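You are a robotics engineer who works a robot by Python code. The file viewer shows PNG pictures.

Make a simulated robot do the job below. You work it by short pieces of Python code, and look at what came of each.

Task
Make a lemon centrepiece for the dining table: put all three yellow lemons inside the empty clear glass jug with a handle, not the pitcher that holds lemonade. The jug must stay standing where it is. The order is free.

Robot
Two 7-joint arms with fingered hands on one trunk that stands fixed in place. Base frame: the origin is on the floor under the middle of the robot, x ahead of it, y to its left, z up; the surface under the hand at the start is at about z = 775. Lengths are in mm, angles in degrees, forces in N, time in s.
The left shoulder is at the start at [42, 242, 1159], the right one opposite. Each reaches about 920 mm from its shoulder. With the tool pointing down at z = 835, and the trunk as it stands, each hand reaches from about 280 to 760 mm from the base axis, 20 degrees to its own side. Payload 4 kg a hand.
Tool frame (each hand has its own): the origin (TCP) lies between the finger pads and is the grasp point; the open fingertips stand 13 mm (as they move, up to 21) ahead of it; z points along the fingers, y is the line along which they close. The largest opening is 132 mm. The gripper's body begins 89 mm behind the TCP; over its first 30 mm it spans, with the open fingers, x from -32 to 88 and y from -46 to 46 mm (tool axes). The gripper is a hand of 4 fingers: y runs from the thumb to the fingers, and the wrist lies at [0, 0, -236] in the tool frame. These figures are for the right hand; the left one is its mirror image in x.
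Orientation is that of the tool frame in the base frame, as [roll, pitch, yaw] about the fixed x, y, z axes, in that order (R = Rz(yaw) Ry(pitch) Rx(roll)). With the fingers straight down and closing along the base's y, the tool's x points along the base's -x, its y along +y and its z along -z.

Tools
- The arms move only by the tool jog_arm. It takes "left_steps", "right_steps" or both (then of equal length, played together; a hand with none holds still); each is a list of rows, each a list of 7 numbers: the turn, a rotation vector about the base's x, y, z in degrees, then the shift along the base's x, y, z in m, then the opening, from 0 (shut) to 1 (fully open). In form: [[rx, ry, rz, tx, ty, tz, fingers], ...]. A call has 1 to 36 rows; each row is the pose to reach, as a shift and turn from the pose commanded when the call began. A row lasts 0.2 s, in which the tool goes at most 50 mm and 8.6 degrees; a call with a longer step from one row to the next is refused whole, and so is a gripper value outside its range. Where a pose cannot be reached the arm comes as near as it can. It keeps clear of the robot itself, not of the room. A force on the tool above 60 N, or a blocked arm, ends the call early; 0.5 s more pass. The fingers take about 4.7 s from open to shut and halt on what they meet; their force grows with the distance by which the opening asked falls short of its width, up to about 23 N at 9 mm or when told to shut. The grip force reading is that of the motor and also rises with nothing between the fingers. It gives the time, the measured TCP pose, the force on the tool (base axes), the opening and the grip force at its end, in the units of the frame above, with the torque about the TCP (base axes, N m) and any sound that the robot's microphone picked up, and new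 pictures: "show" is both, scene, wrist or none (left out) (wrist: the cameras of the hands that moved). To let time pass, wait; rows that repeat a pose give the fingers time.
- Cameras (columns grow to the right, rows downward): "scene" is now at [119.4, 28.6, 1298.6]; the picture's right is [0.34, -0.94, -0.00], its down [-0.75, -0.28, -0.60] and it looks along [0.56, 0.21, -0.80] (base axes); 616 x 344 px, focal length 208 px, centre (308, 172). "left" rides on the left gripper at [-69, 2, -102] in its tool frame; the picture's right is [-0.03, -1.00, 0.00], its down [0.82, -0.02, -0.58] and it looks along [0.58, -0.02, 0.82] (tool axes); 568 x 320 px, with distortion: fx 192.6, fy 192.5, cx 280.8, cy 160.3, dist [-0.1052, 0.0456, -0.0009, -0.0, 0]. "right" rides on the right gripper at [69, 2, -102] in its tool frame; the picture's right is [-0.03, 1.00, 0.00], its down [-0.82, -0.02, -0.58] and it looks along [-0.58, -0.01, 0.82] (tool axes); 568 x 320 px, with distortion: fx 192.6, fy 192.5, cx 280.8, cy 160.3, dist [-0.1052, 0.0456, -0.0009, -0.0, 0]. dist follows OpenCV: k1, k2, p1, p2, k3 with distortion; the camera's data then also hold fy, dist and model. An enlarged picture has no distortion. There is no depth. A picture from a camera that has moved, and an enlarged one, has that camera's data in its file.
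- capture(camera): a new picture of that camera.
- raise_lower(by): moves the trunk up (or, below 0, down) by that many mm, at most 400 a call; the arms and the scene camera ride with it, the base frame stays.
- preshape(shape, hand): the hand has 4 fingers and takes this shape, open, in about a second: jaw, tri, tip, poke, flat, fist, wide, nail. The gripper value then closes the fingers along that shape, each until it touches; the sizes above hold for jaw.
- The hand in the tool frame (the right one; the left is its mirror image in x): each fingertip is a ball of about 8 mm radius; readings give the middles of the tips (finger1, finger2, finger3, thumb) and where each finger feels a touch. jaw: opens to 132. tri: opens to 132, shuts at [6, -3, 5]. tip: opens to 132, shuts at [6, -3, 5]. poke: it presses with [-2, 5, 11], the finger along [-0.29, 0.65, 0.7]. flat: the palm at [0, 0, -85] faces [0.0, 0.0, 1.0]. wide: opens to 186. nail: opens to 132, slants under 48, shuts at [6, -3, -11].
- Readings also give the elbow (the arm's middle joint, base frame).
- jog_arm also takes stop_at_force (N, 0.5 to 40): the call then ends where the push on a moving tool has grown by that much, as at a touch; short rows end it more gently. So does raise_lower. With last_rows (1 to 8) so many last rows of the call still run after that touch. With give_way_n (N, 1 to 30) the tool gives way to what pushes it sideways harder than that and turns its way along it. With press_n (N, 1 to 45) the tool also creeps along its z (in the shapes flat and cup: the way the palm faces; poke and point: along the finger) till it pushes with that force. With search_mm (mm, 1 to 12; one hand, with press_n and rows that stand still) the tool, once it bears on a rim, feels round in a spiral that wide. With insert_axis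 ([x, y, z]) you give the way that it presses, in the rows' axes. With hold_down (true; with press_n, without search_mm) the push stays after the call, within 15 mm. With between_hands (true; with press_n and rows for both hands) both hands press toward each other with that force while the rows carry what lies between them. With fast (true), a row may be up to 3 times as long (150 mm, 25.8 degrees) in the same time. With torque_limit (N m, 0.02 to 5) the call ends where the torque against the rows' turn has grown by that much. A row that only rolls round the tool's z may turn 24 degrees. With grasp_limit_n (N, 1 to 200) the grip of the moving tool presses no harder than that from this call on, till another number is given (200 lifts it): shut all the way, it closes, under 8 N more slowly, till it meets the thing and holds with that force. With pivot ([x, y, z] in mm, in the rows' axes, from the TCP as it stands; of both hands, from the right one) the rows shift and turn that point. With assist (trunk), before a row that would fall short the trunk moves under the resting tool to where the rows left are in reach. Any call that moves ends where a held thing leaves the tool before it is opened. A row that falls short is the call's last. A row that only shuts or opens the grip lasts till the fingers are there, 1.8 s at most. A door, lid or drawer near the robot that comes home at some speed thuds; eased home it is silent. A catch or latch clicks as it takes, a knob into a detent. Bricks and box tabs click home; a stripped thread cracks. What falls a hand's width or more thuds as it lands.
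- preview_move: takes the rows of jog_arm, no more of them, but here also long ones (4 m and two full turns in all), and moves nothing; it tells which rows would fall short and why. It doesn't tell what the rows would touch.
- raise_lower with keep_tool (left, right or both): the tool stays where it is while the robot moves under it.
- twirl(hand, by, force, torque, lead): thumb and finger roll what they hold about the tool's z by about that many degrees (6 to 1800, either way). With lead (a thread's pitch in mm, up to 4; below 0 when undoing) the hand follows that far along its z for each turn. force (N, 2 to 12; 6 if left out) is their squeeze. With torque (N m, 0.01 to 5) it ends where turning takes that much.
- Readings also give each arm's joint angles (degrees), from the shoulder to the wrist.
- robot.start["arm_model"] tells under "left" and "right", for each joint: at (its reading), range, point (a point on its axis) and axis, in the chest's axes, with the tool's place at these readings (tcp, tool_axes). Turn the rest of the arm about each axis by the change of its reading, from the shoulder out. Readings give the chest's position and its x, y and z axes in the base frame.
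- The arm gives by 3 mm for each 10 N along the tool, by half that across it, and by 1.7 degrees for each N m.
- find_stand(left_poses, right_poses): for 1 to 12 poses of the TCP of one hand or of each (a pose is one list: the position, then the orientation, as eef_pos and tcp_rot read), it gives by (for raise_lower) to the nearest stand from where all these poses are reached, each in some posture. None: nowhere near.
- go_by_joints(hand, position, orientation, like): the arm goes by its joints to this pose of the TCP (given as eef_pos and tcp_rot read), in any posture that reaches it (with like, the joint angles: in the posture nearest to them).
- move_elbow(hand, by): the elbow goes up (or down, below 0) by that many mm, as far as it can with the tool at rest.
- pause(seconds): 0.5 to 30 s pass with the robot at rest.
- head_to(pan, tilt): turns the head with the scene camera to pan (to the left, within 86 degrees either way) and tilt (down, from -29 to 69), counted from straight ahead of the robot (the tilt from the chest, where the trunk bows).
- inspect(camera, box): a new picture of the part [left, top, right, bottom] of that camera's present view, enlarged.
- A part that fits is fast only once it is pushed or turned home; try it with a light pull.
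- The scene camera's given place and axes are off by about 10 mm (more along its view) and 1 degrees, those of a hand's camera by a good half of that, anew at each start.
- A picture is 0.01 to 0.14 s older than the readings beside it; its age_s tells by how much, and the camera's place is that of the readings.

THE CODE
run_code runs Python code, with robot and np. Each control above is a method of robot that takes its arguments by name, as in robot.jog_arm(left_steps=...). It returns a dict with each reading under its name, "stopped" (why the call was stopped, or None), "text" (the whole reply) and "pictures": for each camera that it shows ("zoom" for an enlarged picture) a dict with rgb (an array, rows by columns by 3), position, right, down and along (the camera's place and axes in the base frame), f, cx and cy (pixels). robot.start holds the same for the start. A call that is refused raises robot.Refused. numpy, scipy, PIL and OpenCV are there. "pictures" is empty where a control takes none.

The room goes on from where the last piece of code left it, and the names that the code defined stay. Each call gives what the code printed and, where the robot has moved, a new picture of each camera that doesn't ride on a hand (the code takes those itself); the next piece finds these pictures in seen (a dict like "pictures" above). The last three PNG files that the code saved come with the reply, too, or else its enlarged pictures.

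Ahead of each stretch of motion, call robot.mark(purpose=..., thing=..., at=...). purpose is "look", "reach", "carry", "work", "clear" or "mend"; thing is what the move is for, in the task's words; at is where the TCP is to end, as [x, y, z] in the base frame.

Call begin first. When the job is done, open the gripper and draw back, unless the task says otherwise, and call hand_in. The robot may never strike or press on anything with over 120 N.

Request:
begin()

```text
The code runs in /workdir/runs/start0.
clock: 0.0
left_eef_pos: [492.7, 415.4, 1268.5]
left_tcp_rot: [180.0, 0.0, 179.9]
left_force: [-0.2, 0.5, -0.3]
left_ft_torque: [-0.01, 0.01, -0.02]
left_gripper_width: 132.1
left_finger_force: 0.1
left_shape: jaw
left_fingertips: [[-18.2, 73.8, 4.5], [18.4, 74.2, 5.5], [18.7, -73.7, 4.8], [-18.6, -74.1, 4.3]]
left_joint angles: [146.8, 48.4, -115.9, 70.4, -63.4, 114.9, -69.8]
left_elbow: [207.8, 486.2, 1351.2]
right_eef_pos: [508.7, -2.1, 1294.2]
right_tcp_rot: [180.0, -0.1, -180.0]
right_force: [0.0, 0.0, 0.3]
right_ft_torque: [-0.02, -0.03, 0.01]
right_gripper_width: 131.9
right_finger_force: 0.2
right_shape: jaw
right_fingertips: [[18.4, 73.7, 5.1], [-17.7, 74.7, 4.8], [-17.4, -74.3, 4.7], [17.9, -74.3, 4.8]]
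right_joint angles: [132.4, 2.2, -88.6, 50.6, 119.3, -114.9, -34.5]
right_elbow: [320.7, -226.3, 1375.2]
trunk travel left (down, up): [-386.0, 369.0]
chest position: [22.6, 0.7, 1164.0]
chest axes: [[0.9964, 0.0, -0.0844], [0.0, 1.0, -0.0001], [0.0844, 0.0001, 0.9964]]
head pan, tilt: [20.2, 53.3]
at 0 s; pictures: scene
```

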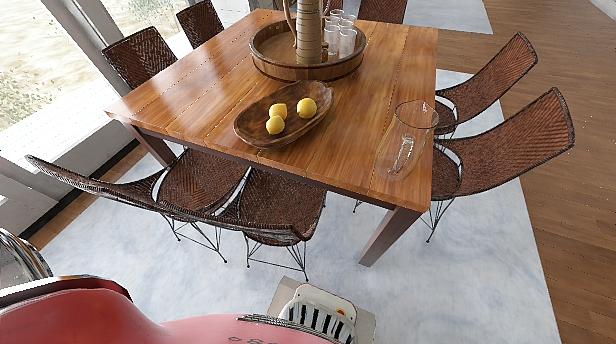

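```python
from PIL import Image
import json
print(robot.start.keys())
print({k:v for k,v in robot.start['pictures']['scene'].items() if k!='rgb'})
print(robot.start['arm_model'])
def sv(p,name,s=1):
    im=Image.fromarray(np.asarray(p['rgb']).astype(np.uint8))
    if s!=1: im=im.resize((int(im.width*s),int(im.height*s)),Image.LANCZOS)
    im.save(name)
def meta(p): return {k:v for k,v in p.items() if k!='rgb'}
z1=robot.inspect(camera='scene',box=[220,65,350,160])['pictures']['zoom']
z2=robot.inspect(camera='scene',box=[350,85,470,200])['pictures']['zoom']
z3=robot.inspect(camera='scene',box=[230,0,400,100])['pictures']['zoom']
print(meta(z1),meta(z2),z1['rgb'].shape,z2['rgb'].shape)
sv(z1,'a.png');sv(z2,'b.png');sv(z3,'c.png')
```

```text
dict_keys(['stopped', 'text', 'clock', 'left_eef_pos', 'left_tcp_rot', 'left_force', 'left_ft_torque', 'left_gripper_width', 'left_finger_force', 'left_shape', 'left_fingertips', 'left_joint angles', 'left_elbow', 'right_eef_pos', 'right_tcp_rot', 'right_force', 'right_ft_torque', 'right_gripper_width', 'right_finger_force', 'right_shape', 'right_fingertips', 'right_joint angles', 'right_elbow', 'trunk travel left (down, up)', 'chest position', 'chest axes', 'head pan, tilt', 'pictures', 'arm_model'])
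{'position': array([ 119.4,   28.6, 1298.6]), 'right': array([ 3.446e-01, -9.388e-01, -3.000e-04]), 'down': array([-0.7535, -0.2764, -0.5966]), 'along': array([ 0.5599,  0.2058, -0.8026]), 'f': 208.0, 'cx': 308.0, 'cy': 172.0, 'age_s': 0.027}
{'left': {'at': [146.82, 48.41, -115.94, 70.43, -63.42, 114.91, -69.85], 'range': [[-66.0, 170.0], [-23.0, 147.0], [-147.0, 147.0], [2.0, 144.0], [-164.0, 164.0], [-115.0, 115.0], [-172.0, 172.0]], 'point': [[19.2, 170.4, -3.5], [19.2, 242.3, -3.5], [57.7, 321.7, 55.4], [170.2, 488.4, 203.0], [258.0, 483.7, 267.2], [438.5, 414.5, 376.3], [443.1, 414.5, 321.5]], 'axis': [[0.0, -1.0, -0.0001], [-0.8374, 0.0, 0.5465], [-0.3628, -0.7479, -0.5559], [0.5743, 0.2904, -0.7654], [-0.813, 0.3119, -0.4916], [0.3428, 0.939, 0.0289], [-0.0845, 0.0002, 0.9964]], 'slides': [False, False, False, False, False, False, False], 'tcp': [458.4, 414.4, 140.8], 'tool_axes': [[-0.9964, -0.0005, -0.0845], [-0.0005, 1.0, -0.0002], [0.0845, -0.0002, -0.9964]]}, 'right': {'at': [132.43, 2.2, -88.57, 50.6, 119.32, -114.87, -34.5], 'range': [[-66.0, 170.0], [-23.0, 147.0], [-147.0, 147.0], [2.0, 144.0], [-164.0, 164.0], [-115.0, 115.0], [-172.0, 172.0]], 'point': [[19.2, -170.5, -3.6], [19.2, -242.5, -3.6], [97.4, -246.5, 68.0], [280.2, -225.2, 236.5], [347.3, -167.6, 300.0], [453.1, -1.7, 402.7], [457.7, -1.7, 347.9]], 'axis': [[0.0, -1.0, -0.0001], [0.6754, 0.0, -0.7374], [0.7369, -0.0385, 0.6749], [-0.6759, -0.025, 0.7366], [0.4765, 0.7476, 0.4627], [0.8212, -0.5664, 0.0694], [0.0844, 0.0003, -0.9964]], 'slides': [False, False, False, False, False, False, False], 'tcp': [473.0, -1.6, 167.2], 'tool_axes': [[-0.9964, 0.0, -0.0844], [0.0, 1.0, 0.0003], [0.0844, 0.0003, -0.9964]]}}
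{'position': array([ 119.4,   28.6, 1298.6]), 'right': array([ 3.446e-01, -9.388e-01, -3.000e-04]), 'down': array([-0.7535, -0.2764, -0.5966]), 'along': array([ 0.5599,  0.2058, -0.8026]), 'f': 753.1, 'cx': 391.3, 'cy': 387.5, 'age_s': 0.027} {'position': array([ 119.4,   28.6, 1298.6]), 'right': array([ 3.446e-01, -9.388e-01, -3.000e-04]), 'down': array([-0.7535, -0.2764, -0.5966]), 'along': array([ 0.5599,  0.2058, -0.8026]), 'f': 622.1, 'cx': 2.9, 'cy': 260.2, 'age_s': 0.027} (344, 616, 3) (344, 616, 3)
at 0 s; pictures: a.png, b.png, c.png
```

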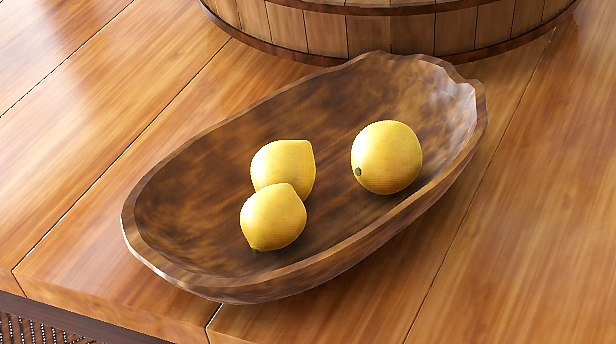

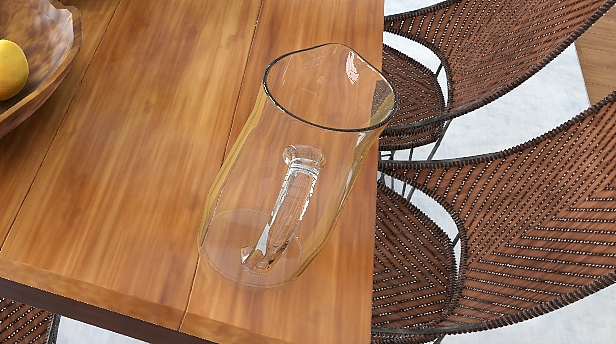

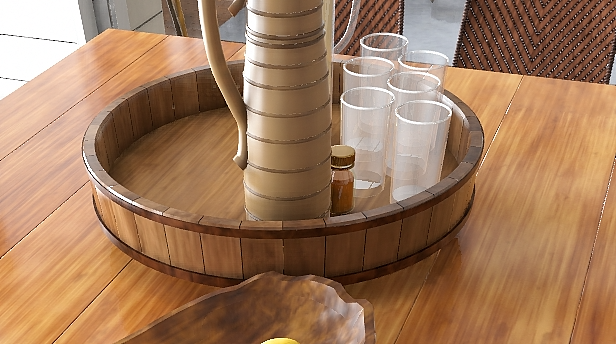

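```python
L0=robot.capture(camera='left')['pictures']['left']
R0=robot.capture(camera='right')['pictures']['right']
S0=robot.capture(camera='scene')['pictures']['scene']
print(meta(L0),meta(R0))
sv(L0,'a.png',2);sv(R0,'b.png',2);sv(S0,'c.png',2)
```

```text
{'position': array([ 562.3,  415.8, 1370.8]), 'right': array([ 0.0255, -0.9997,  0.0015]), 'down': array([-0.8148, -0.0198,  0.5793]), 'along': array([-0.5791, -0.016 , -0.8151]), 'f': 192.6, 'cx': 280.8, 'cy': 160.3, 'fy': 192.5, 'dist': array([-0.1052,  0.0456, -0.0009, -0.    ,  0.    ]), 'model': 'radial', 'age_s': 0.042} {'position': array([4.4120e+02, 4.0000e-01, 1.3936e+03]), 'right': array([ 2.520e-02,  9.997e-01, -4.000e-04]), 'down': array([ 0.8165, -0.0204,  0.577 ]), 'along': array([ 0.5768, -0.0149, -0.8167]), 'f': 192.6, 'cx': 280.8, 'cy': 160.3, 'fy': 192.5, 'dist': array([-0.1052,  0.0456, -0.0009, -0.    ,  0.    ]), 'model': 'radial', 'age_s': 0.044}
at 0 s; pictures: a.png, b.png, c.png
```

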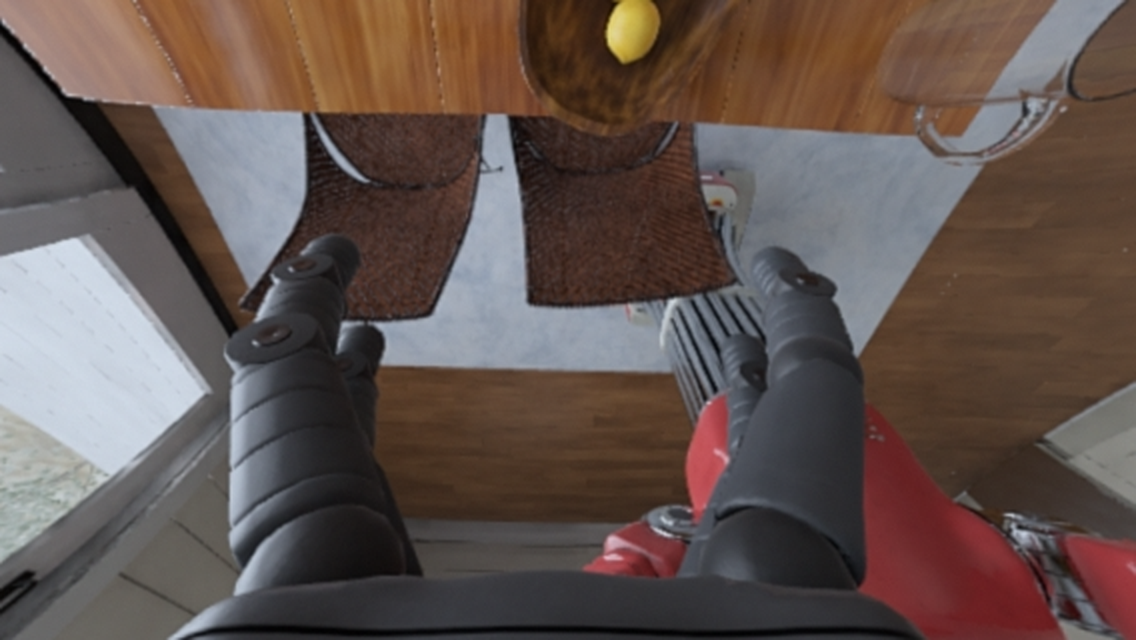

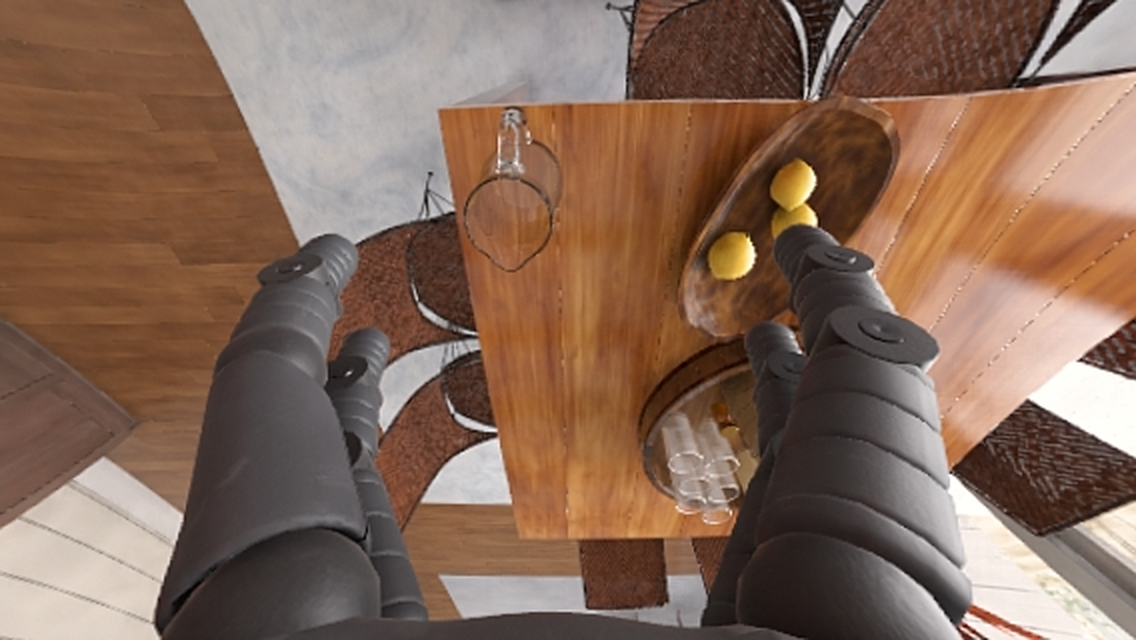

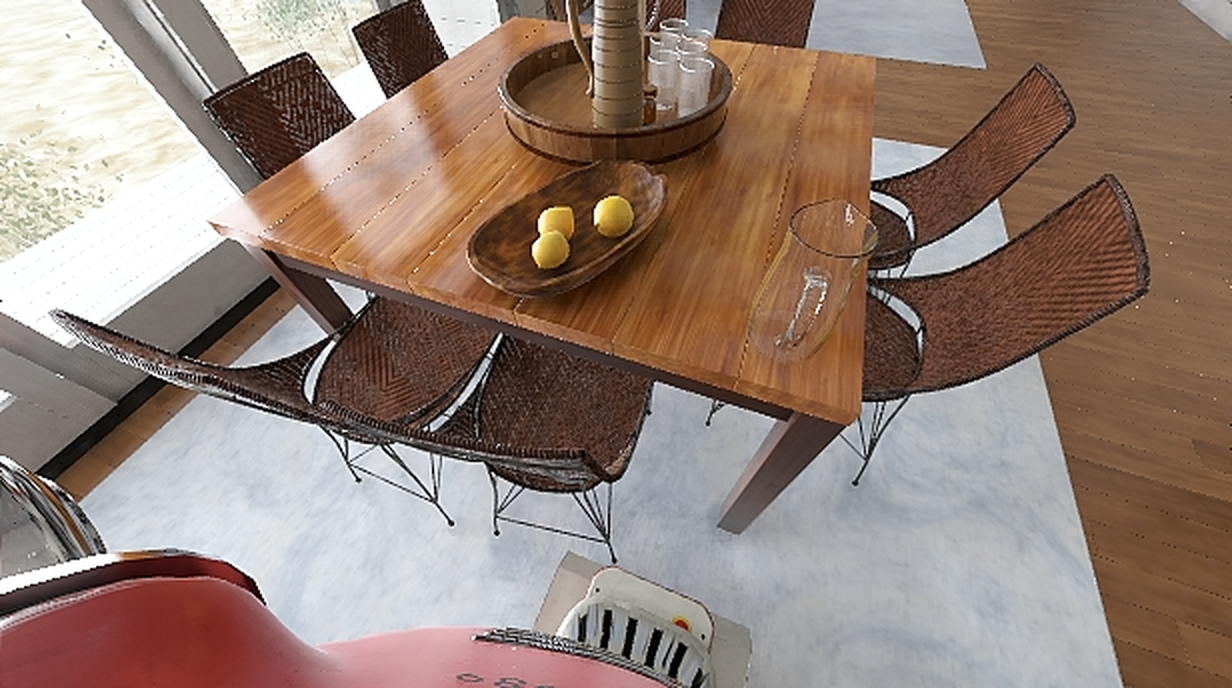

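```python
zr1=robot.inspect(camera='right',box=[215,45,300,145])['pictures']['zoom']
zr2=robot.inspect(camera='right',box=[335,45,455,175])['pictures']['zoom']
zl1=robot.inspect(camera='left',box=[250,0,380,75])['pictures']['zoom']
print(meta(zr1),meta(zr2),meta(zl1),zr1['rgb'].shape)
sv(zr1,'a.png',2);sv(zr2,'b.png',2);sv(zl1,'c.png',2)
```

```text
{'position': array([4.4120e+02, 4.0000e-01, 1.3936e+03]), 'right': array([ 2.520e-02,  9.997e-01, -4.000e-04]), 'down': array([ 0.8165, -0.0204,  0.577 ]), 'along': array([ 0.5768, -0.0149, -0.8167]), 'f': 586.3, 'cx': 358.1, 'cy': 365.7, 'age_s': 0.044} {'position': array([4.4120e+02, 4.0000e-01, 1.3936e+03]), 'right': array([ 2.520e-02,  9.997e-01, -4.000e-04]), 'down': array([ 0.8165, -0.0204,  0.577 ]), 'along': array([ 0.5768, -0.0149, -0.8167]), 'f': 445.1, 'cx': 6.8, 'cy': 282.5, 'age_s': 0.044} {'position': array([ 562.3,  415.8, 1370.8]), 'right': array([ 0.0255, -0.9997,  0.0015]), 'down': array([-0.8148, -0.0198,  0.5793]), 'along': array([-0.5791, -0.016 , -0.8151]), 'f': 740.4, 'cx': 143.9, 'cy': 654.1, 'age_s': 0.042} (319, 568, 3)
at 0 s; pictures: a.png, b.png, c.png
```

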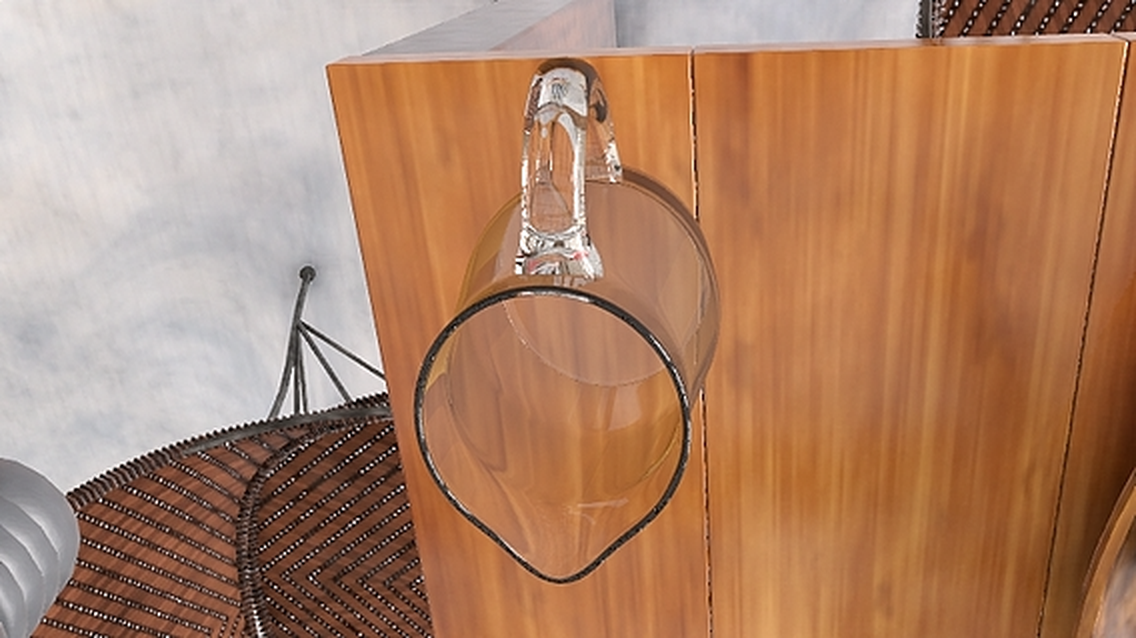

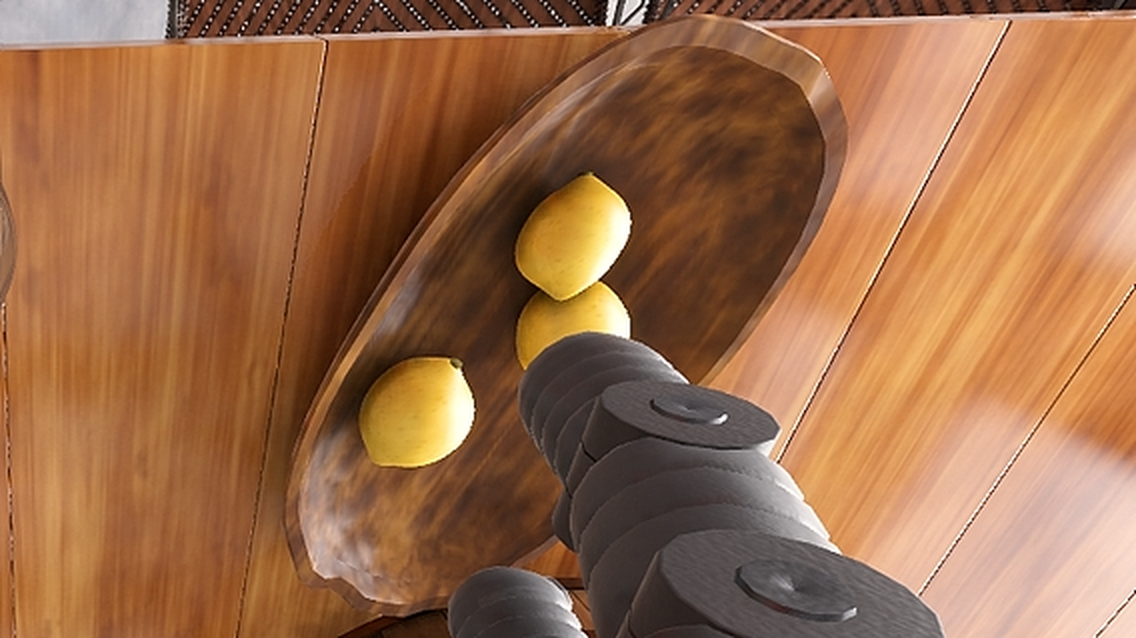

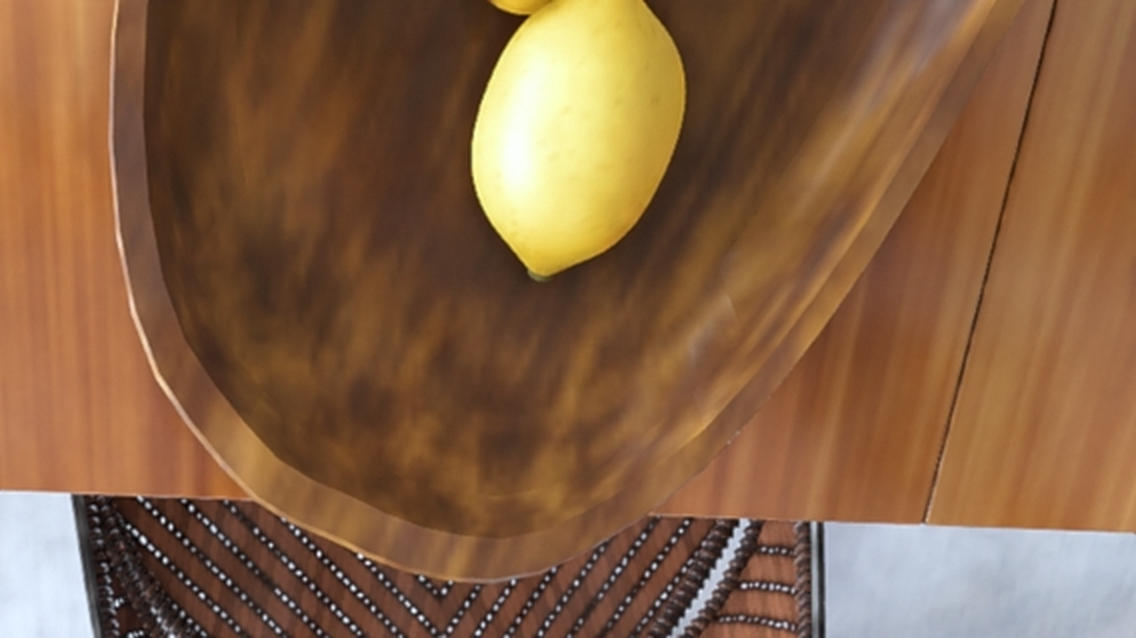

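```python
import cv2
def ray(p,u,v):
    if 'dist' in p and p.get('dist') is not None:
        K=np.array([[p['f'],0,p['cx']],[0,p.get('fy',p['f']),p['cy']],[0,0,1]])
        x,y=cv2.undistortPointsIter(np.array([[[u,v]]],float),K,np.array(p['dist'],float),None,None,(cv2.TERM_CRITERIA_COUNT|cv2.TERM_CRITERIA_EPS,100,1e-9))[0,0]
    else:
        x=(u-p['cx'])/p['f'];y=(v-p['cy'])/p['f']
    d=x*np.array(p['right'])+y*np.array(p['down'])+np.array(p['along'])
    return np.array(p['position'],float),d/np.linalg.norm(d)
def onz(p,u,v,z):
    o,d=ray(p,u,v);return o+d*(z-o[2])/d[2]
def tri(*obs):
    A=np.zeros((3,3));b=np.zeros(3);rs=[ray(*o) for o in obs]
    for o,d in rs:
        M=np.eye(3)-np.outer(d,d);A+=M;b+=M@o
    X=np.linalg.solve(A,b)
    return X.round(1),[round(float(np.linalg.norm(np.cross(X-o,d))),1) for o,d in rs]
def proj(p,X):
    X=np.atleast_2d(X)-np.array(p['position'])
    c=np.stack([X@np.array(p['right']),X@np.array(p['down']),X@np.array(p['along'])],1)
    K=np.array([[p['f'],0,p['cx']],[0,p.get('fy',p['f']),p['cy']],[0,0,1]])
    return cv2.projectPoints(c,np.zeros(3),np.zeros(3),K,np.array(p.get('dist',np.zeros(5)),float))[0][:,0]
np.set_printoptions(suppress=True,precision=1)
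print('corner',tri((S0,860/2,417/2),(zr1,327/2,65/2),(L0,963/2,135/2)))
print('plank',tri((z2,178,331),(zr1,692/2,52/2)))
print('spout',tri((z2,334,43),(zr1,562/2,582/2)))
print('lemon A stem',tri((z1,256,251),(zr2,590/2,173/2),(zl1,539/2,277/2)))
print('lemon A stem',tri((zr2,590/2,173/2),(zl1,539/2,277/2)))
print('lemon A tip',tri((z1,290,184),(zr2,561/2,300/2)))
print('lemon A c',tri((z1,273,217),(zr2,573/2,236/2),(zl1,578/2,120/2)))
print('lemon B c',tri((z1,283,170),(zr2,573/2,330/2)))
print('lemon C c',tri((z1,387,157),(zr2,417/2,412/2)))
print('lemon C stem',tri((z1,358,171),(zr2,456/2,363/2)))
for z in [950,970,990,1010]:
    print(z)
    print([onz(z2,*q,z)[:2] for q in [(264,82),(345,131),(397,103),(334,43)]])
    print([onz(zr1,q[0]/2,q[1]/2,z)[:2] for q in [(690,425),(550,290),(418,410),(562,582)]])
print('base',[onz(z2,*q,775)[:2] for q in [(200,240),(260,288),(302,260),(240,209)]])
print('base',[onz(zr1,q[0]/2,q[1]/2,775)[:2] for q in [(718,290),(610,386),(505,300),(625,170)]])
```

```text
corner (array([ 491.9, -193. ,  763.5]), [10.0, 11.1, 4.5])
plank (array([500.3, -22.3, 719.9]), [8.9, 8.9])
spout (array([658.8, -71.7, 980. ]), [5.4, 5.4])
lemon A stem (array([563. , 335.5, 816.7]), [10.6, 9.3, 4.6])
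lemon A stem (array([561.6, 338.7, 829.8]), [2.7, 2.7])
lemon A tip (array([634.7, 328.3, 842.1]), [8.6, 8.6])
lemon A c (array([598.2, 331.4, 829.1]), [8.9, 7.9, 2.5])
lemon B c (array([655.9, 345.5, 838.1]), [8.0, 8.0])
lemon C c (array([711.3, 258.7, 837.2]), [9.0, 9.0])
lemon C stem (array([674.8, 274.4, 841.9]), [8.2, 8.2])
950
[array([627.2, -31.6]), array([ 584.6, -101.3]), array([ 637.3, -142. ]), array([709.6, -87.1])]
[array([607.6, -14.2]), array([555.3, -63.5]), array([ 598.9, -119.5]), array([675.1, -71.2])]
970
[array([598.1, -28.1]), array([557.9, -93.9]), array([ 607.5, -132.2]), array([675.7, -80.5])]
[array([600.1, -13.6]), array([550.1, -60.6]), array([ 591.8, -114.1]), array([664.6, -68. ])]
990
[array([568.9, -24.7]), array([531.2, -86.4]), array([ 577.8, -122.4]), array([641.8, -73.9])]
[array([592.6, -12.9]), array([545. , -57.7]), array([ 584.7, -108.7]), array([654.1, -64.8])]
1010
[array([539.8, -21.2]), array([504.5, -79. ]), array([ 548.1, -112.6]), array([608. , -67.2])]
[array([585.1, -12.3]), array([539.9, -54.9]), array([ 577.6, -103.3]), array([643.5, -61.6])]
base [array([583. , -26.7]), array([541.5, -94.2]), array([ 592.9, -131.6]), array([642.7, -61.2])]
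base [array([602.4,  -3. ]), array([650.6, -61.9]), array([ 604.7, -112.3]), array([545.3, -46.5])]
at 0 s; pictures: none, as the robot has not moved
```

```python
def zoom(cam,u,v,w=100):
    W,H=(616,344) if cam=='scene' else (568,320)
    h=w*H/W
    l=min(max(u-w/2,0),W-w);t=min(max(v-h/2,0),H-h)
    return robot.inspect(camera=cam,box=[int(l),int(t),int(l+w),int(t+h)])['pictures']['zoom']
zs3=zoom('scene',345,180,200)
zl2=zoom('left',490,45,160)
zs4=zoom('scene',412,122,110)
sv(zs3,'a.png',2);sv(zl2,'b.png',2);sv(zs4,'c.png',2)
```

```text
at 0 s; pictures: a.png, b.png, c.png
```

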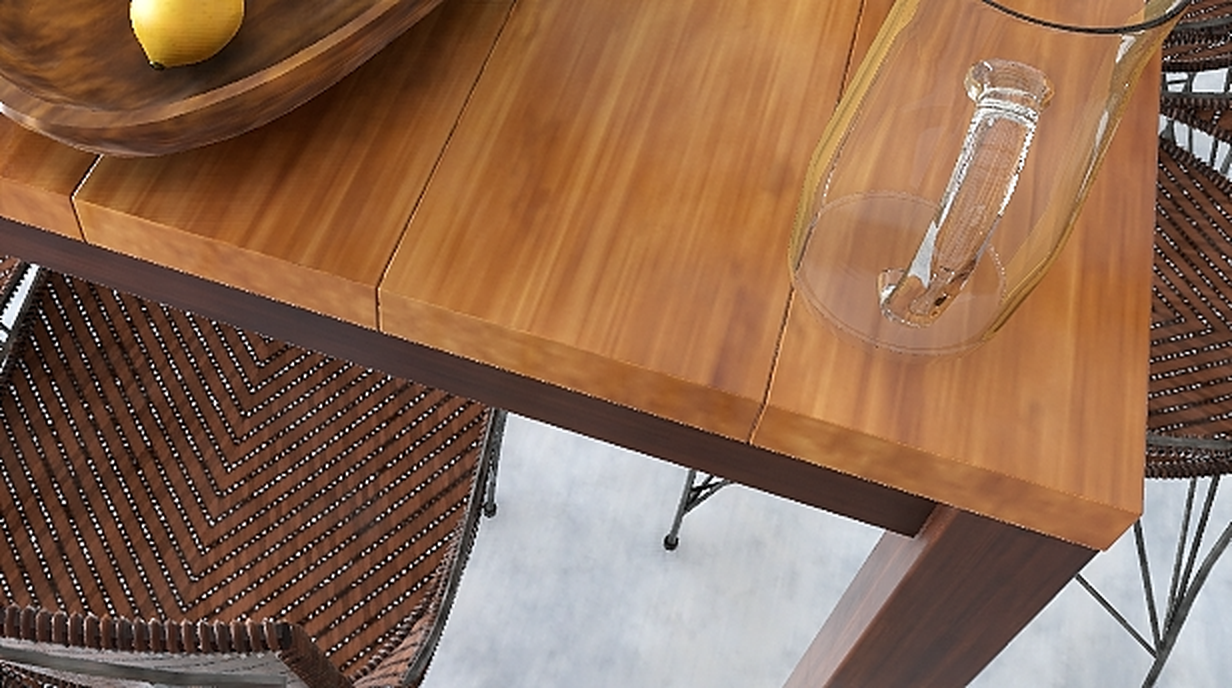

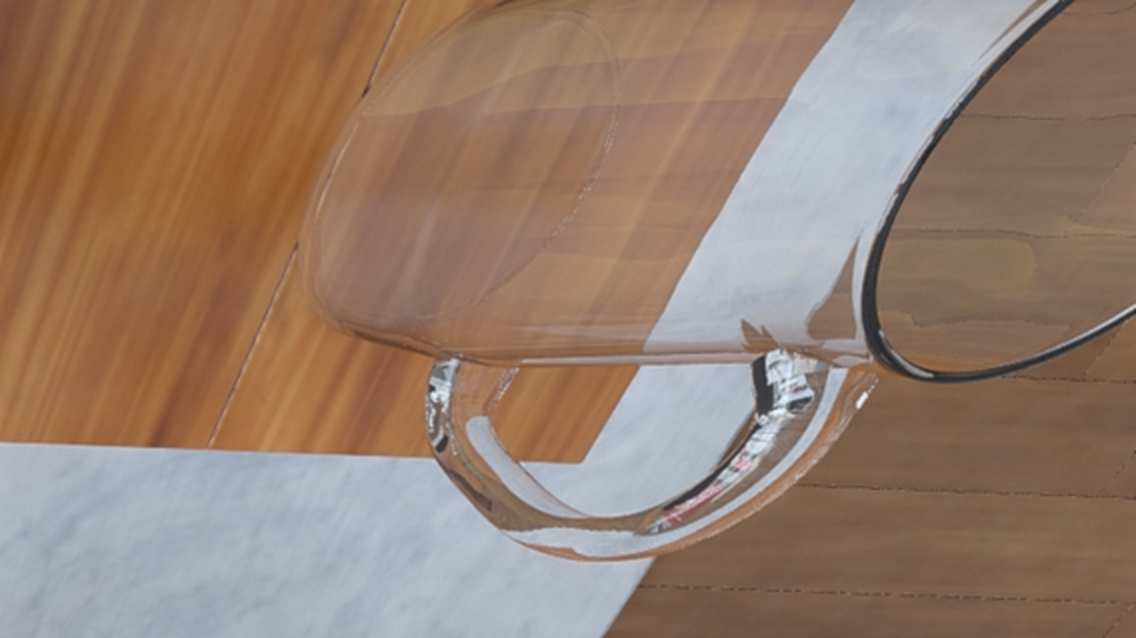

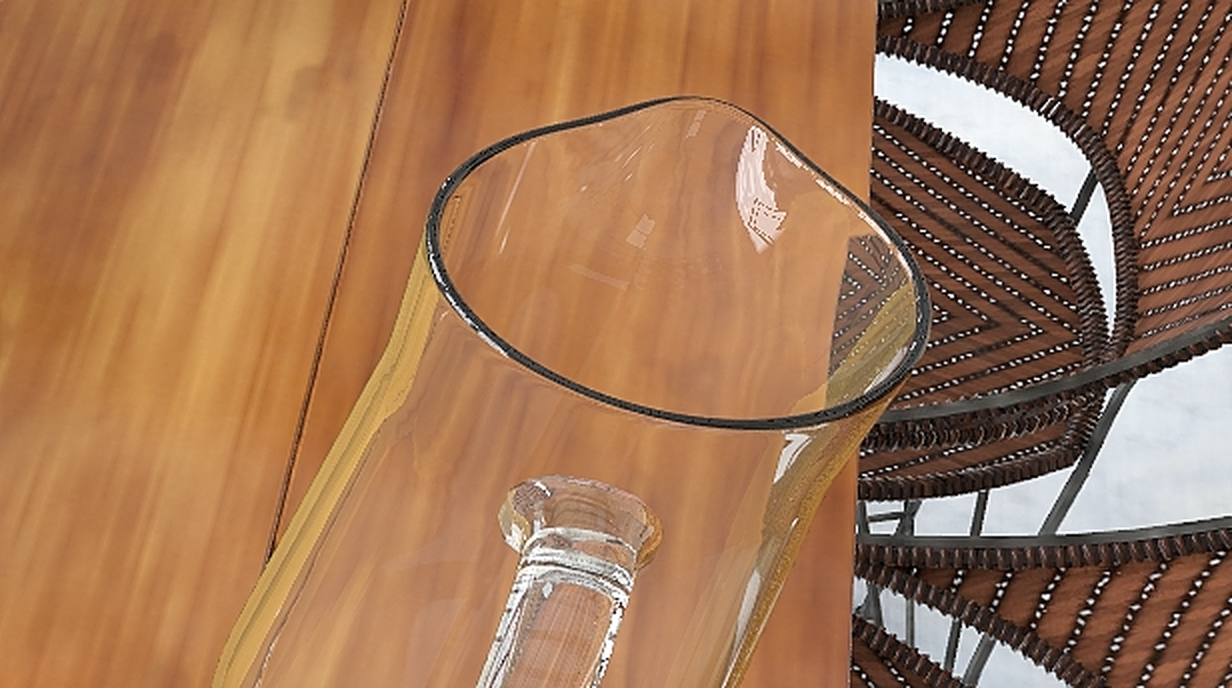

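```python
from scipy.optimize import least_squares
from scipy.spatial.transform import Rotation as Rot
def corr(p,c):
    q=dict(p);M=np.stack([p['right'],p['down'],p['along']],1)
    M2=M@Rot.from_rotvec(np.radians(c[3:])).as_matrix()
    q['position']=np.array(p['position'])+M@c[:3]
    q['right'],q['down'],q['along']=M2.T
    return q
H=lambda c,p,u,v:(c,p,u/2,v/2)
pts={
'corner':[H('s',zs3,1141,515),H('r',zr1,327,66),H('l',zl2,582,463)],
'p1':[H('s',zs3,765,403),H('r',zr1,692,54),H('l',zl2,209,449)],
'p2':[H('s',zs3,378,287),H('r',zr1,1125,41),H('l',zl1,925,523)],
'Astem':[H('s',zs3,158,66),H('r',zr2,590,174),H('l',zl1,539,276)],
'Cstem':[('s',z1,358,171),H('r',zr2,456,363)],
'Cc':[('s',z1,387,157),H('r',zr2,417,412)],
'Ac':[('s',z1,273,217),H('r',zr2,573,236)],
'spout':[H('s',zs4,706,98),H('r',zr1,562,582)],
'far':[H('s',S0,876,57),H('r',R0,520,538)],
}
tablepts=['corner','p1','p2','far']
rim=[H('s',zs4,*q) for q in [(432,235),(445,188),(480,157),(450,295),(510,352),(600,398),(700,421),(800,422),(880,390),(924,325),(912,265)]]+\
 [H('r',zr1,*q) for q in [(550,290),(490,301),(445,335),(420,385),(422,445),(450,497),(610,307),(660,350),(686,405),(682,460)]]+\
 [H('l',zl2,*q) for q in [(868,300),(880,350),(935,377),(1020,366),(1100,334),(885,225),(940,130)]]
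def bundle():
    names=list(pts)
    x0=np.concatenate([np.zeros(18),[775,595,-63,978,49]]+[tri(*[o[1:] for o in pts[n]])[0] for n in names])
    def res(x):
        C={'s':x[:6],'r':x[6:12],'l':x[12:18]};r=[]
        r+=list(x[:6]/[6,6,9,.6,.6,.6])+list(x[6:12]/[3.5,3.5,5,.35,.35,.35])+list(x[12:18]/[3.5,3.5,5,.35,.35,.35])
        r.append((x[18]-775)/4)
        for i,n in enumerate(names):
            X=x[23+3*i:26+3*i]
            if n in tablepts:r.append((X[2]-x[18])/0.7)
            for c,p,u,v in pts[n]:
                o,d=ray(corr(p,C[c]),u,v);w=X-o
                r+=list(np.cross(w/np.linalg.norm(w),d)/(max(1.0/p['f'],0.0012)))
        for c,p,u,v in rim:
            P=onz(corr(p,C[c]),u,v,x[21]);r.append((np.linalg.norm(P[:2]-x[19:21])-x[22])/1.5)
        return np.array(r)
    s=least_squares(res,x0,loss='soft_l1');x=s.x
    sd=np.sqrt(np.diag(np.linalg.inv(s.jac.T@s.jac)))
    print('cost',s.cost,'cams',x[:18].reshape(3,6),'table',x[18],'rim',x[19:23],sd[18:23])
    for i,n in enumerate(names):print(n,x[23+3*i:26+3*i],sd[23+3*i:26+3*i])
    print(s.fun[-len(rim):]*1.5)
    return {'s':x[:6],'r':x[6:12],'l':x[12:18]},x
C,xb=bundle()
```

```text
cost 7.182001333357358 cams [[ 3.8 -3.9  2.6  0.1 -1.2  0.1]
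 [ 1.2 -4.1 -2.7  0.1 -0.6 -0. ]
 [ 0.6 -0.5 -4.8 -0.   0.1 -0.1]] table 773.8123932084367 rim [589.9 -65.7 982.6  49. ] [3.9 4.5 4.2 3.2 0.6]
corner [ 491.  -185.8  773.7] [4.8 5.7 3.9]
p1 [491.7 -16.9 773.8] [4.6 4.5 3.9]
p2 [492.9 181.8 773.8] [4.5 3.8 3.9]
Astem [562.4 336.9 818.2] [4.6 3.8 4.4]
Cstem [669.2 276.1 846.2] [5.8 4.4 5.3]
Cc [706.  260.9 840.5] [6.1 4.5 5.5]
Ac [594.4 331.8 834.1] [5.3 4.5 5.3]
spout [651.1 -68.5 984.5] [5.  4.3 3.8]
far [1800.2 -191.1  773.8] [30.  12.5  3.9]
[-0.1  0.2  0.1  0.4 -0.1 -0.1 -0.2  0.5 -0.2  0.   0.5 -0.1 -0.4 -0.5
 -0.1  0.  -0.1 -0.1 -0.2  0.1 -1.1  0.3  0.8  0.1 -0.4  0.5  0.1 -0.1]
at 0 s; pictures: none, as the robot has not moved
```

```python
zs5=zoom('scene',290,115,103)
zr5=zoom('right',383,110,125)
def ymask(p):
    hsv=cv2.cvtColor(np.asarray(p['rgb']).astype(np.uint8),cv2.COLOR_RGB2HSV)
    m=((hsv[...,0]>=19)&(hsv[...,0]<=35)&(hsv[...,2]>90)&(hsv[...,1]>25)).astype(np.uint8)
    m=cv2.morphologyEx(m,cv2.MORPH_OPEN,np.ones((3,3)))
    cs,_=cv2.findContours(m,cv2.RETR_EXTERNAL,cv2.CHAIN_APPROX_NONE)
    return [c[:,0] for c in cs if cv2.contourArea(c)>300]
def draw(p,name,curves,s=2,col=(0,255,0)):
    im=cv2.resize(np.asarray(p['rgb']).astype(np.uint8),None,fx=s,fy=s,interpolation=cv2.INTER_CUBIC)
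    for c in curves:
        for u,v in c:
            if abs(u)<5000 and abs(v)<5000: cv2.circle(im,(int((u+.5)*s),int((v+.5)*s)),1,col,-1)
    Image.fromarray(im).save(name)
draw(zs5,'a.png',ymask(zs5));draw(zr5,'b.png',ymask(zr5))
```

```text
at 0 s; pictures: a.png, b.png
```

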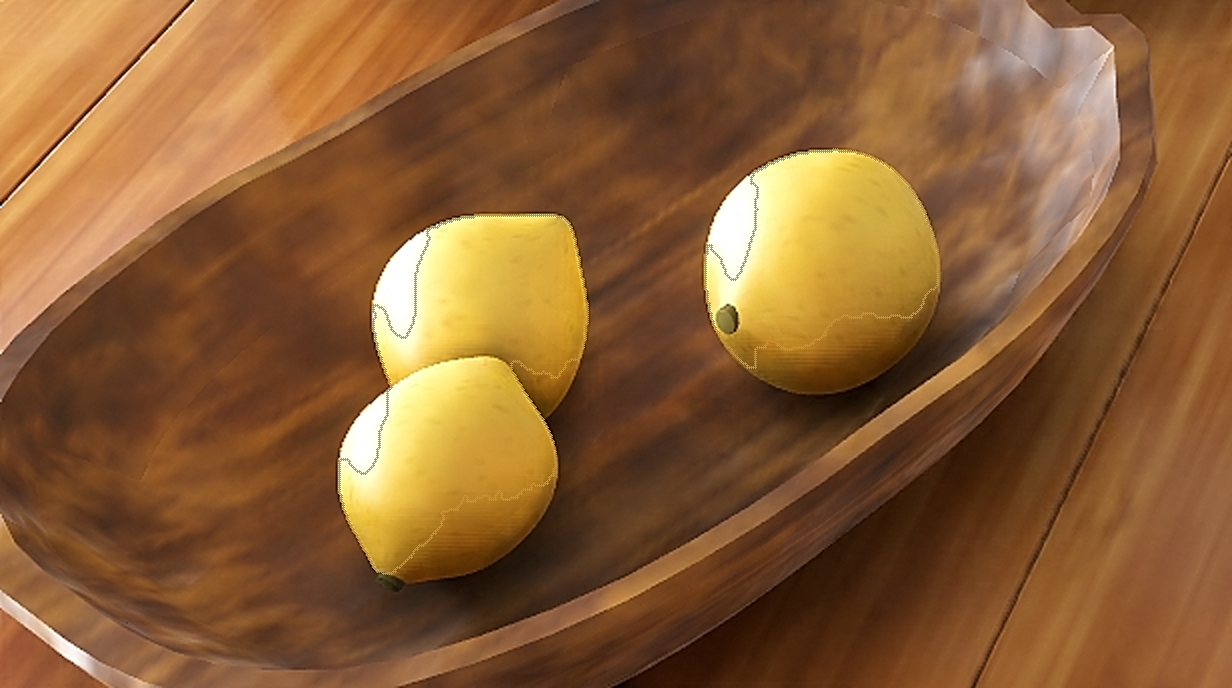

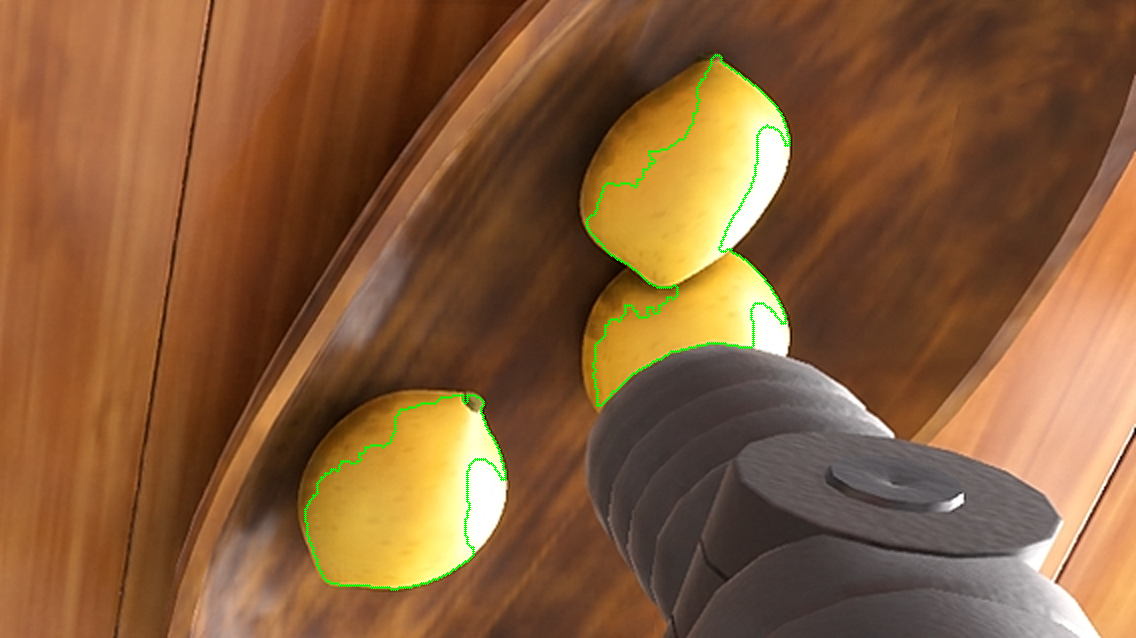

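```python
def fitell(views,x0,prior=None):
    rs=[ray(p,u/2,v/2) for p,q in views for u,v in q]
    def res(x):
        c=x[:3];ya,pi=np.radians(x[3:5]);a,b=x[5:7]
        ax=np.array([np.cos(ya)*np.cos(pi),np.sin(ya)*np.cos(pi),np.sin(pi)])
        T=np.eye(3)+(b/a-1)*np.outer(ax,ax);r=[]
        for o,d in rs:
            o2=T@(o-c);d2=T@d;d2/=np.linalg.norm(d2)
            r.append(np.linalg.norm(np.cross(o2,d2))-b)
        r.append((a/b-1.25)*10)
        return np.array(r)
    s=least_squares(res,x0);return s.x,round(float(np.sqrt(np.mean(s.fun**2))),2)
cs5=corr(zs5,C['s']);cr5=corr(zr5,C['r']);cl1=corr(zl1,C['l'])
print('A',fitell([(cs5,[(338,470),(352,420),(392,384),(440,362),(540,408),(558,465),(540,525),(490,566),(440,579),(350,530)]),(cr5,[(790,150),(770,100),(660,86),(605,135),(581,200),(600,248),(765,212),(722,255)]),(cl1,[(472,150),(490,60),(686,90),(665,25),(660,195),(610,250),(490,225)])],[594,332,830,-8,15,35,28]))
print('B',fitell([(cs5,[(372,310),(385,262),(420,230),(480,215),(580,260),(589,320),(575,380),(383,372)]),(cr5,[(583,350),(600,293),(590,395),(790,330),(770,283)])],[655,345,830,-25,10,35,28]))
print('C',fitell([(cs5,[(704,265),(720,205),(770,163),(830,149),(890,170),(930,225),(941,280),(915,345),(860,386),(810,394),(755,372)]),(cr5,[(298,505),(320,440),(370,401),(420,390),(495,440),(507,490),(480,548),(420,585),(370,588)])],[706,261,840,-25,-5,35,28]))
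print('Atip',tri((cs5,495/2,360/2),(cr5,661/2,286/2)))
cz1=corr(z1,C['s']);cr2=corr(zr2,C['r'])
for z in [850,865,880]:
    print(z,'scene',[tuple(onz(cz1,*q,z)[:2].round()) for q in [(125,220),(170,270),(240,284),(320,258),(400,208),(460,160),(481,100),(380,54),(300,84),(200,135)]])
    print(z,'right',[tuple(onz(cr2,q[0]/2,q[1]/2,z)[:2].round()) for q in [(835,130),(790,55),(690,30),(560,95),(440,210),(340,360),(297,510),(760,310)]])
def topdown(yaw): return Rot.from_euler('xyz',[180,0,180+yaw],degrees=True)
def eul(R): return list(R.as_euler('xyz',degrees=True))
for n,P,y in [('A',[594,332,830],-8),('B',[655,345,828],-25),('C',[706,261,838],-25),('J',[590,-66,980],-25),('J',[590,-66,1050],-25)]:
    print(n,robot.find_stand(left_poses=[P+eul(topdown(y))])['text'])
```

```text
A (array([596.6, 332.6, 831.3, -22.6,   8.1,  32.2,  28.9]), 0.6)
B (array([ 654.5,  349.5,  836. , -116.5,   36.1,   39.9,   31. ]), 0.75)
C (array([709. , 262. , 837.1,  11.2, -38.6,  43.3,  35.1]), 0.39)
Atip (array([630. , 331. , 844.8]), [1.2, 1.2])
850 scene [(np.float64(530.0), np.float64(446.0)), (np.float64(488.0), np.float64(374.0)), (np.float64(493.0), np.float64(310.0)), (np.float64(544.0), np.float64(260.0)), (np.float64(628.0), np.float64(218.0)), (np.float64(713.0), np.float64(188.0)), (np.float64(816.0), np.float64(198.0)), (np.float64(865.0), np.float64(330.0)), (np.float64(781.0), np.float64(389.0)), (np.float64(665.0), np.float64(445.0))]
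850 right [(np.float64(537.0), np.float64(447.0)), (np.float64(499.0), np.float64(406.0)), (np.float64(486.0), np.float64(349.0)), (np.float64(515.0), np.float64(291.0)), (np.float64(573.0), np.float64(241.0)), (np.float64(664.0), np.float64(199.0)), (np.float64(776.0), np.float64(189.0)), (np.float64(638.0), np.float64(452.0))]
865 scene [(np.float64(516.0), np.float64(432.0)), (np.float64(476.0), np.float64(363.0)), (np.float64(481.0), np.float64(301.0)), (np.float64(530.0), np.float64(252.0)), (np.float64(611.0), np.float64(212.0)), (np.float64(693.0), np.float64(183.0)), (np.float64(793.0), np.float64(192.0)), (np.float64(840.0), np.float64(320.0)), (np.float64(759.0), np.float64(377.0)), (np.float64(647.0), np.float64(431.0))]
865 right [(np.float64(534.0), np.float64(435.0)), (np.float64(498.0), np.float64(395.0)), (np.float64(485.0), np.float64(339.0)), (np.float64(513.0), np.float64(283.0)), (np.float64(569.0), np.float64(234.0)), (np.float64(657.0), np.float64(194.0)), (np.float64(767.0), np.float64(184.0)), (np.float64(632.0), np.float64(439.0))]
880 scene [(np.float64(503.0), np.float64(418.0)), (np.float64(464.0), np.float64(351.0)), (np.float64(469.0), np.float64(291.0)), (np.float64(516.0), np.float64(244.0)), (np.float64(594.0), np.float64(205.0)), (np.float64(673.0), np.float64(177.0)), (np.float64(769.0), np.float64(187.0)), (np.float64(815.0), np.float64(309.0)), (np.float64(737.0), np.float64(365.0)), (np.float64(629.0), np.float64(417.0))]
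880 right [(np.float64(531.0), np.float64(423.0)), (np.float64(496.0), np.float64(383.0)), (np.float64(484.0), np.float64(330.0)), (np.float64(510.0), np.float64(275.0)), (np.float64(565.0), np.float64(227.0)), (np.float64(651.0), np.float64(188.0)), (np.float64(757.0), np.float64(179.0)), (np.float64(627.0), np.float64(427.0))]
A by: -100.0
B by: -200.0
C by: -300.0
J by: 0.0
J by: 0.0
at 0 s; pictures: scene
```

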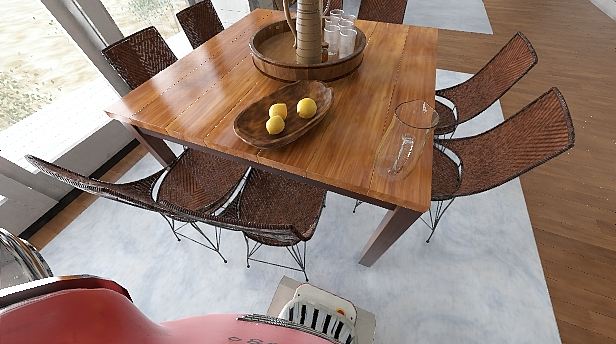

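```python
cS0=corr(S0,C['s']);cL0=corr(L0,C['l']);cR0=corr(R0,C['r'])
print('chair corner',tri((cS0,612/2,482/2),(cL0,737/2,284/2)),tri((cS0,585/2,455/2),(cL0,737/2,284/2)))
print('chair2 corner',tri((cS0,55/2,313/2),(cL0,240/2,305/2)))
def ori(yaw,tilt,az=None):
    az=yaw if az is None else az
    ax=np.array([np.sin(np.radians(az)),-np.cos(np.radians(az)),0])
    return Rot.from_rotvec(ax*np.radians(tilt))*topdown(yaw)
print(ori(-8,20).as_matrix()[:,2]*10)
for n,P,y in [('A',[596,332,836],-8),('B',[655,347,836],-25),('C',[708,262,842],-25)]:
    print(n,[(t,robot.find_stand(left_poses=[P+eul(ori(y,t,0))])['text']) for t in [0,10,20,30,40,50]])
zs6=zoom('scene',200,200,300);sv(zs6,'a.png',2)
```

```text
chair corner (array([262.4, 102.8, 822.7]), [9.7, 9.7]) (array([275.8, 129.4, 856.7]), [0.1, 0.1])
chair2 corner (array([206.7, 959.9, 845.7]), [0.1, 0.1])
[ 3.4 -0.5 -9.4]
A [(0, 'by: -100.0'), (10, 'by: 0.0'), (20, 'by: 0.0'), (30, 'by: 0.0'), (40, 'by: 0.0'), (50, 'by: 0.0')]
B [(0, 'by: -200.0'), (10, 'by: -200.0'), (20, 'by: -100.0'), (30, 'by: 0.0'), (40, 'by: 0.0'), (50, 'by: 0.0')]
C [(0, 'by: -200.0'), (10, 'by: -200.0'), (20, 'by: -200.0'), (30, 'by: -100.0'), (40, 'by: 0.0'), (50, 'by: 0.0')]
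at 0 s; pictures: scene, a.png
```

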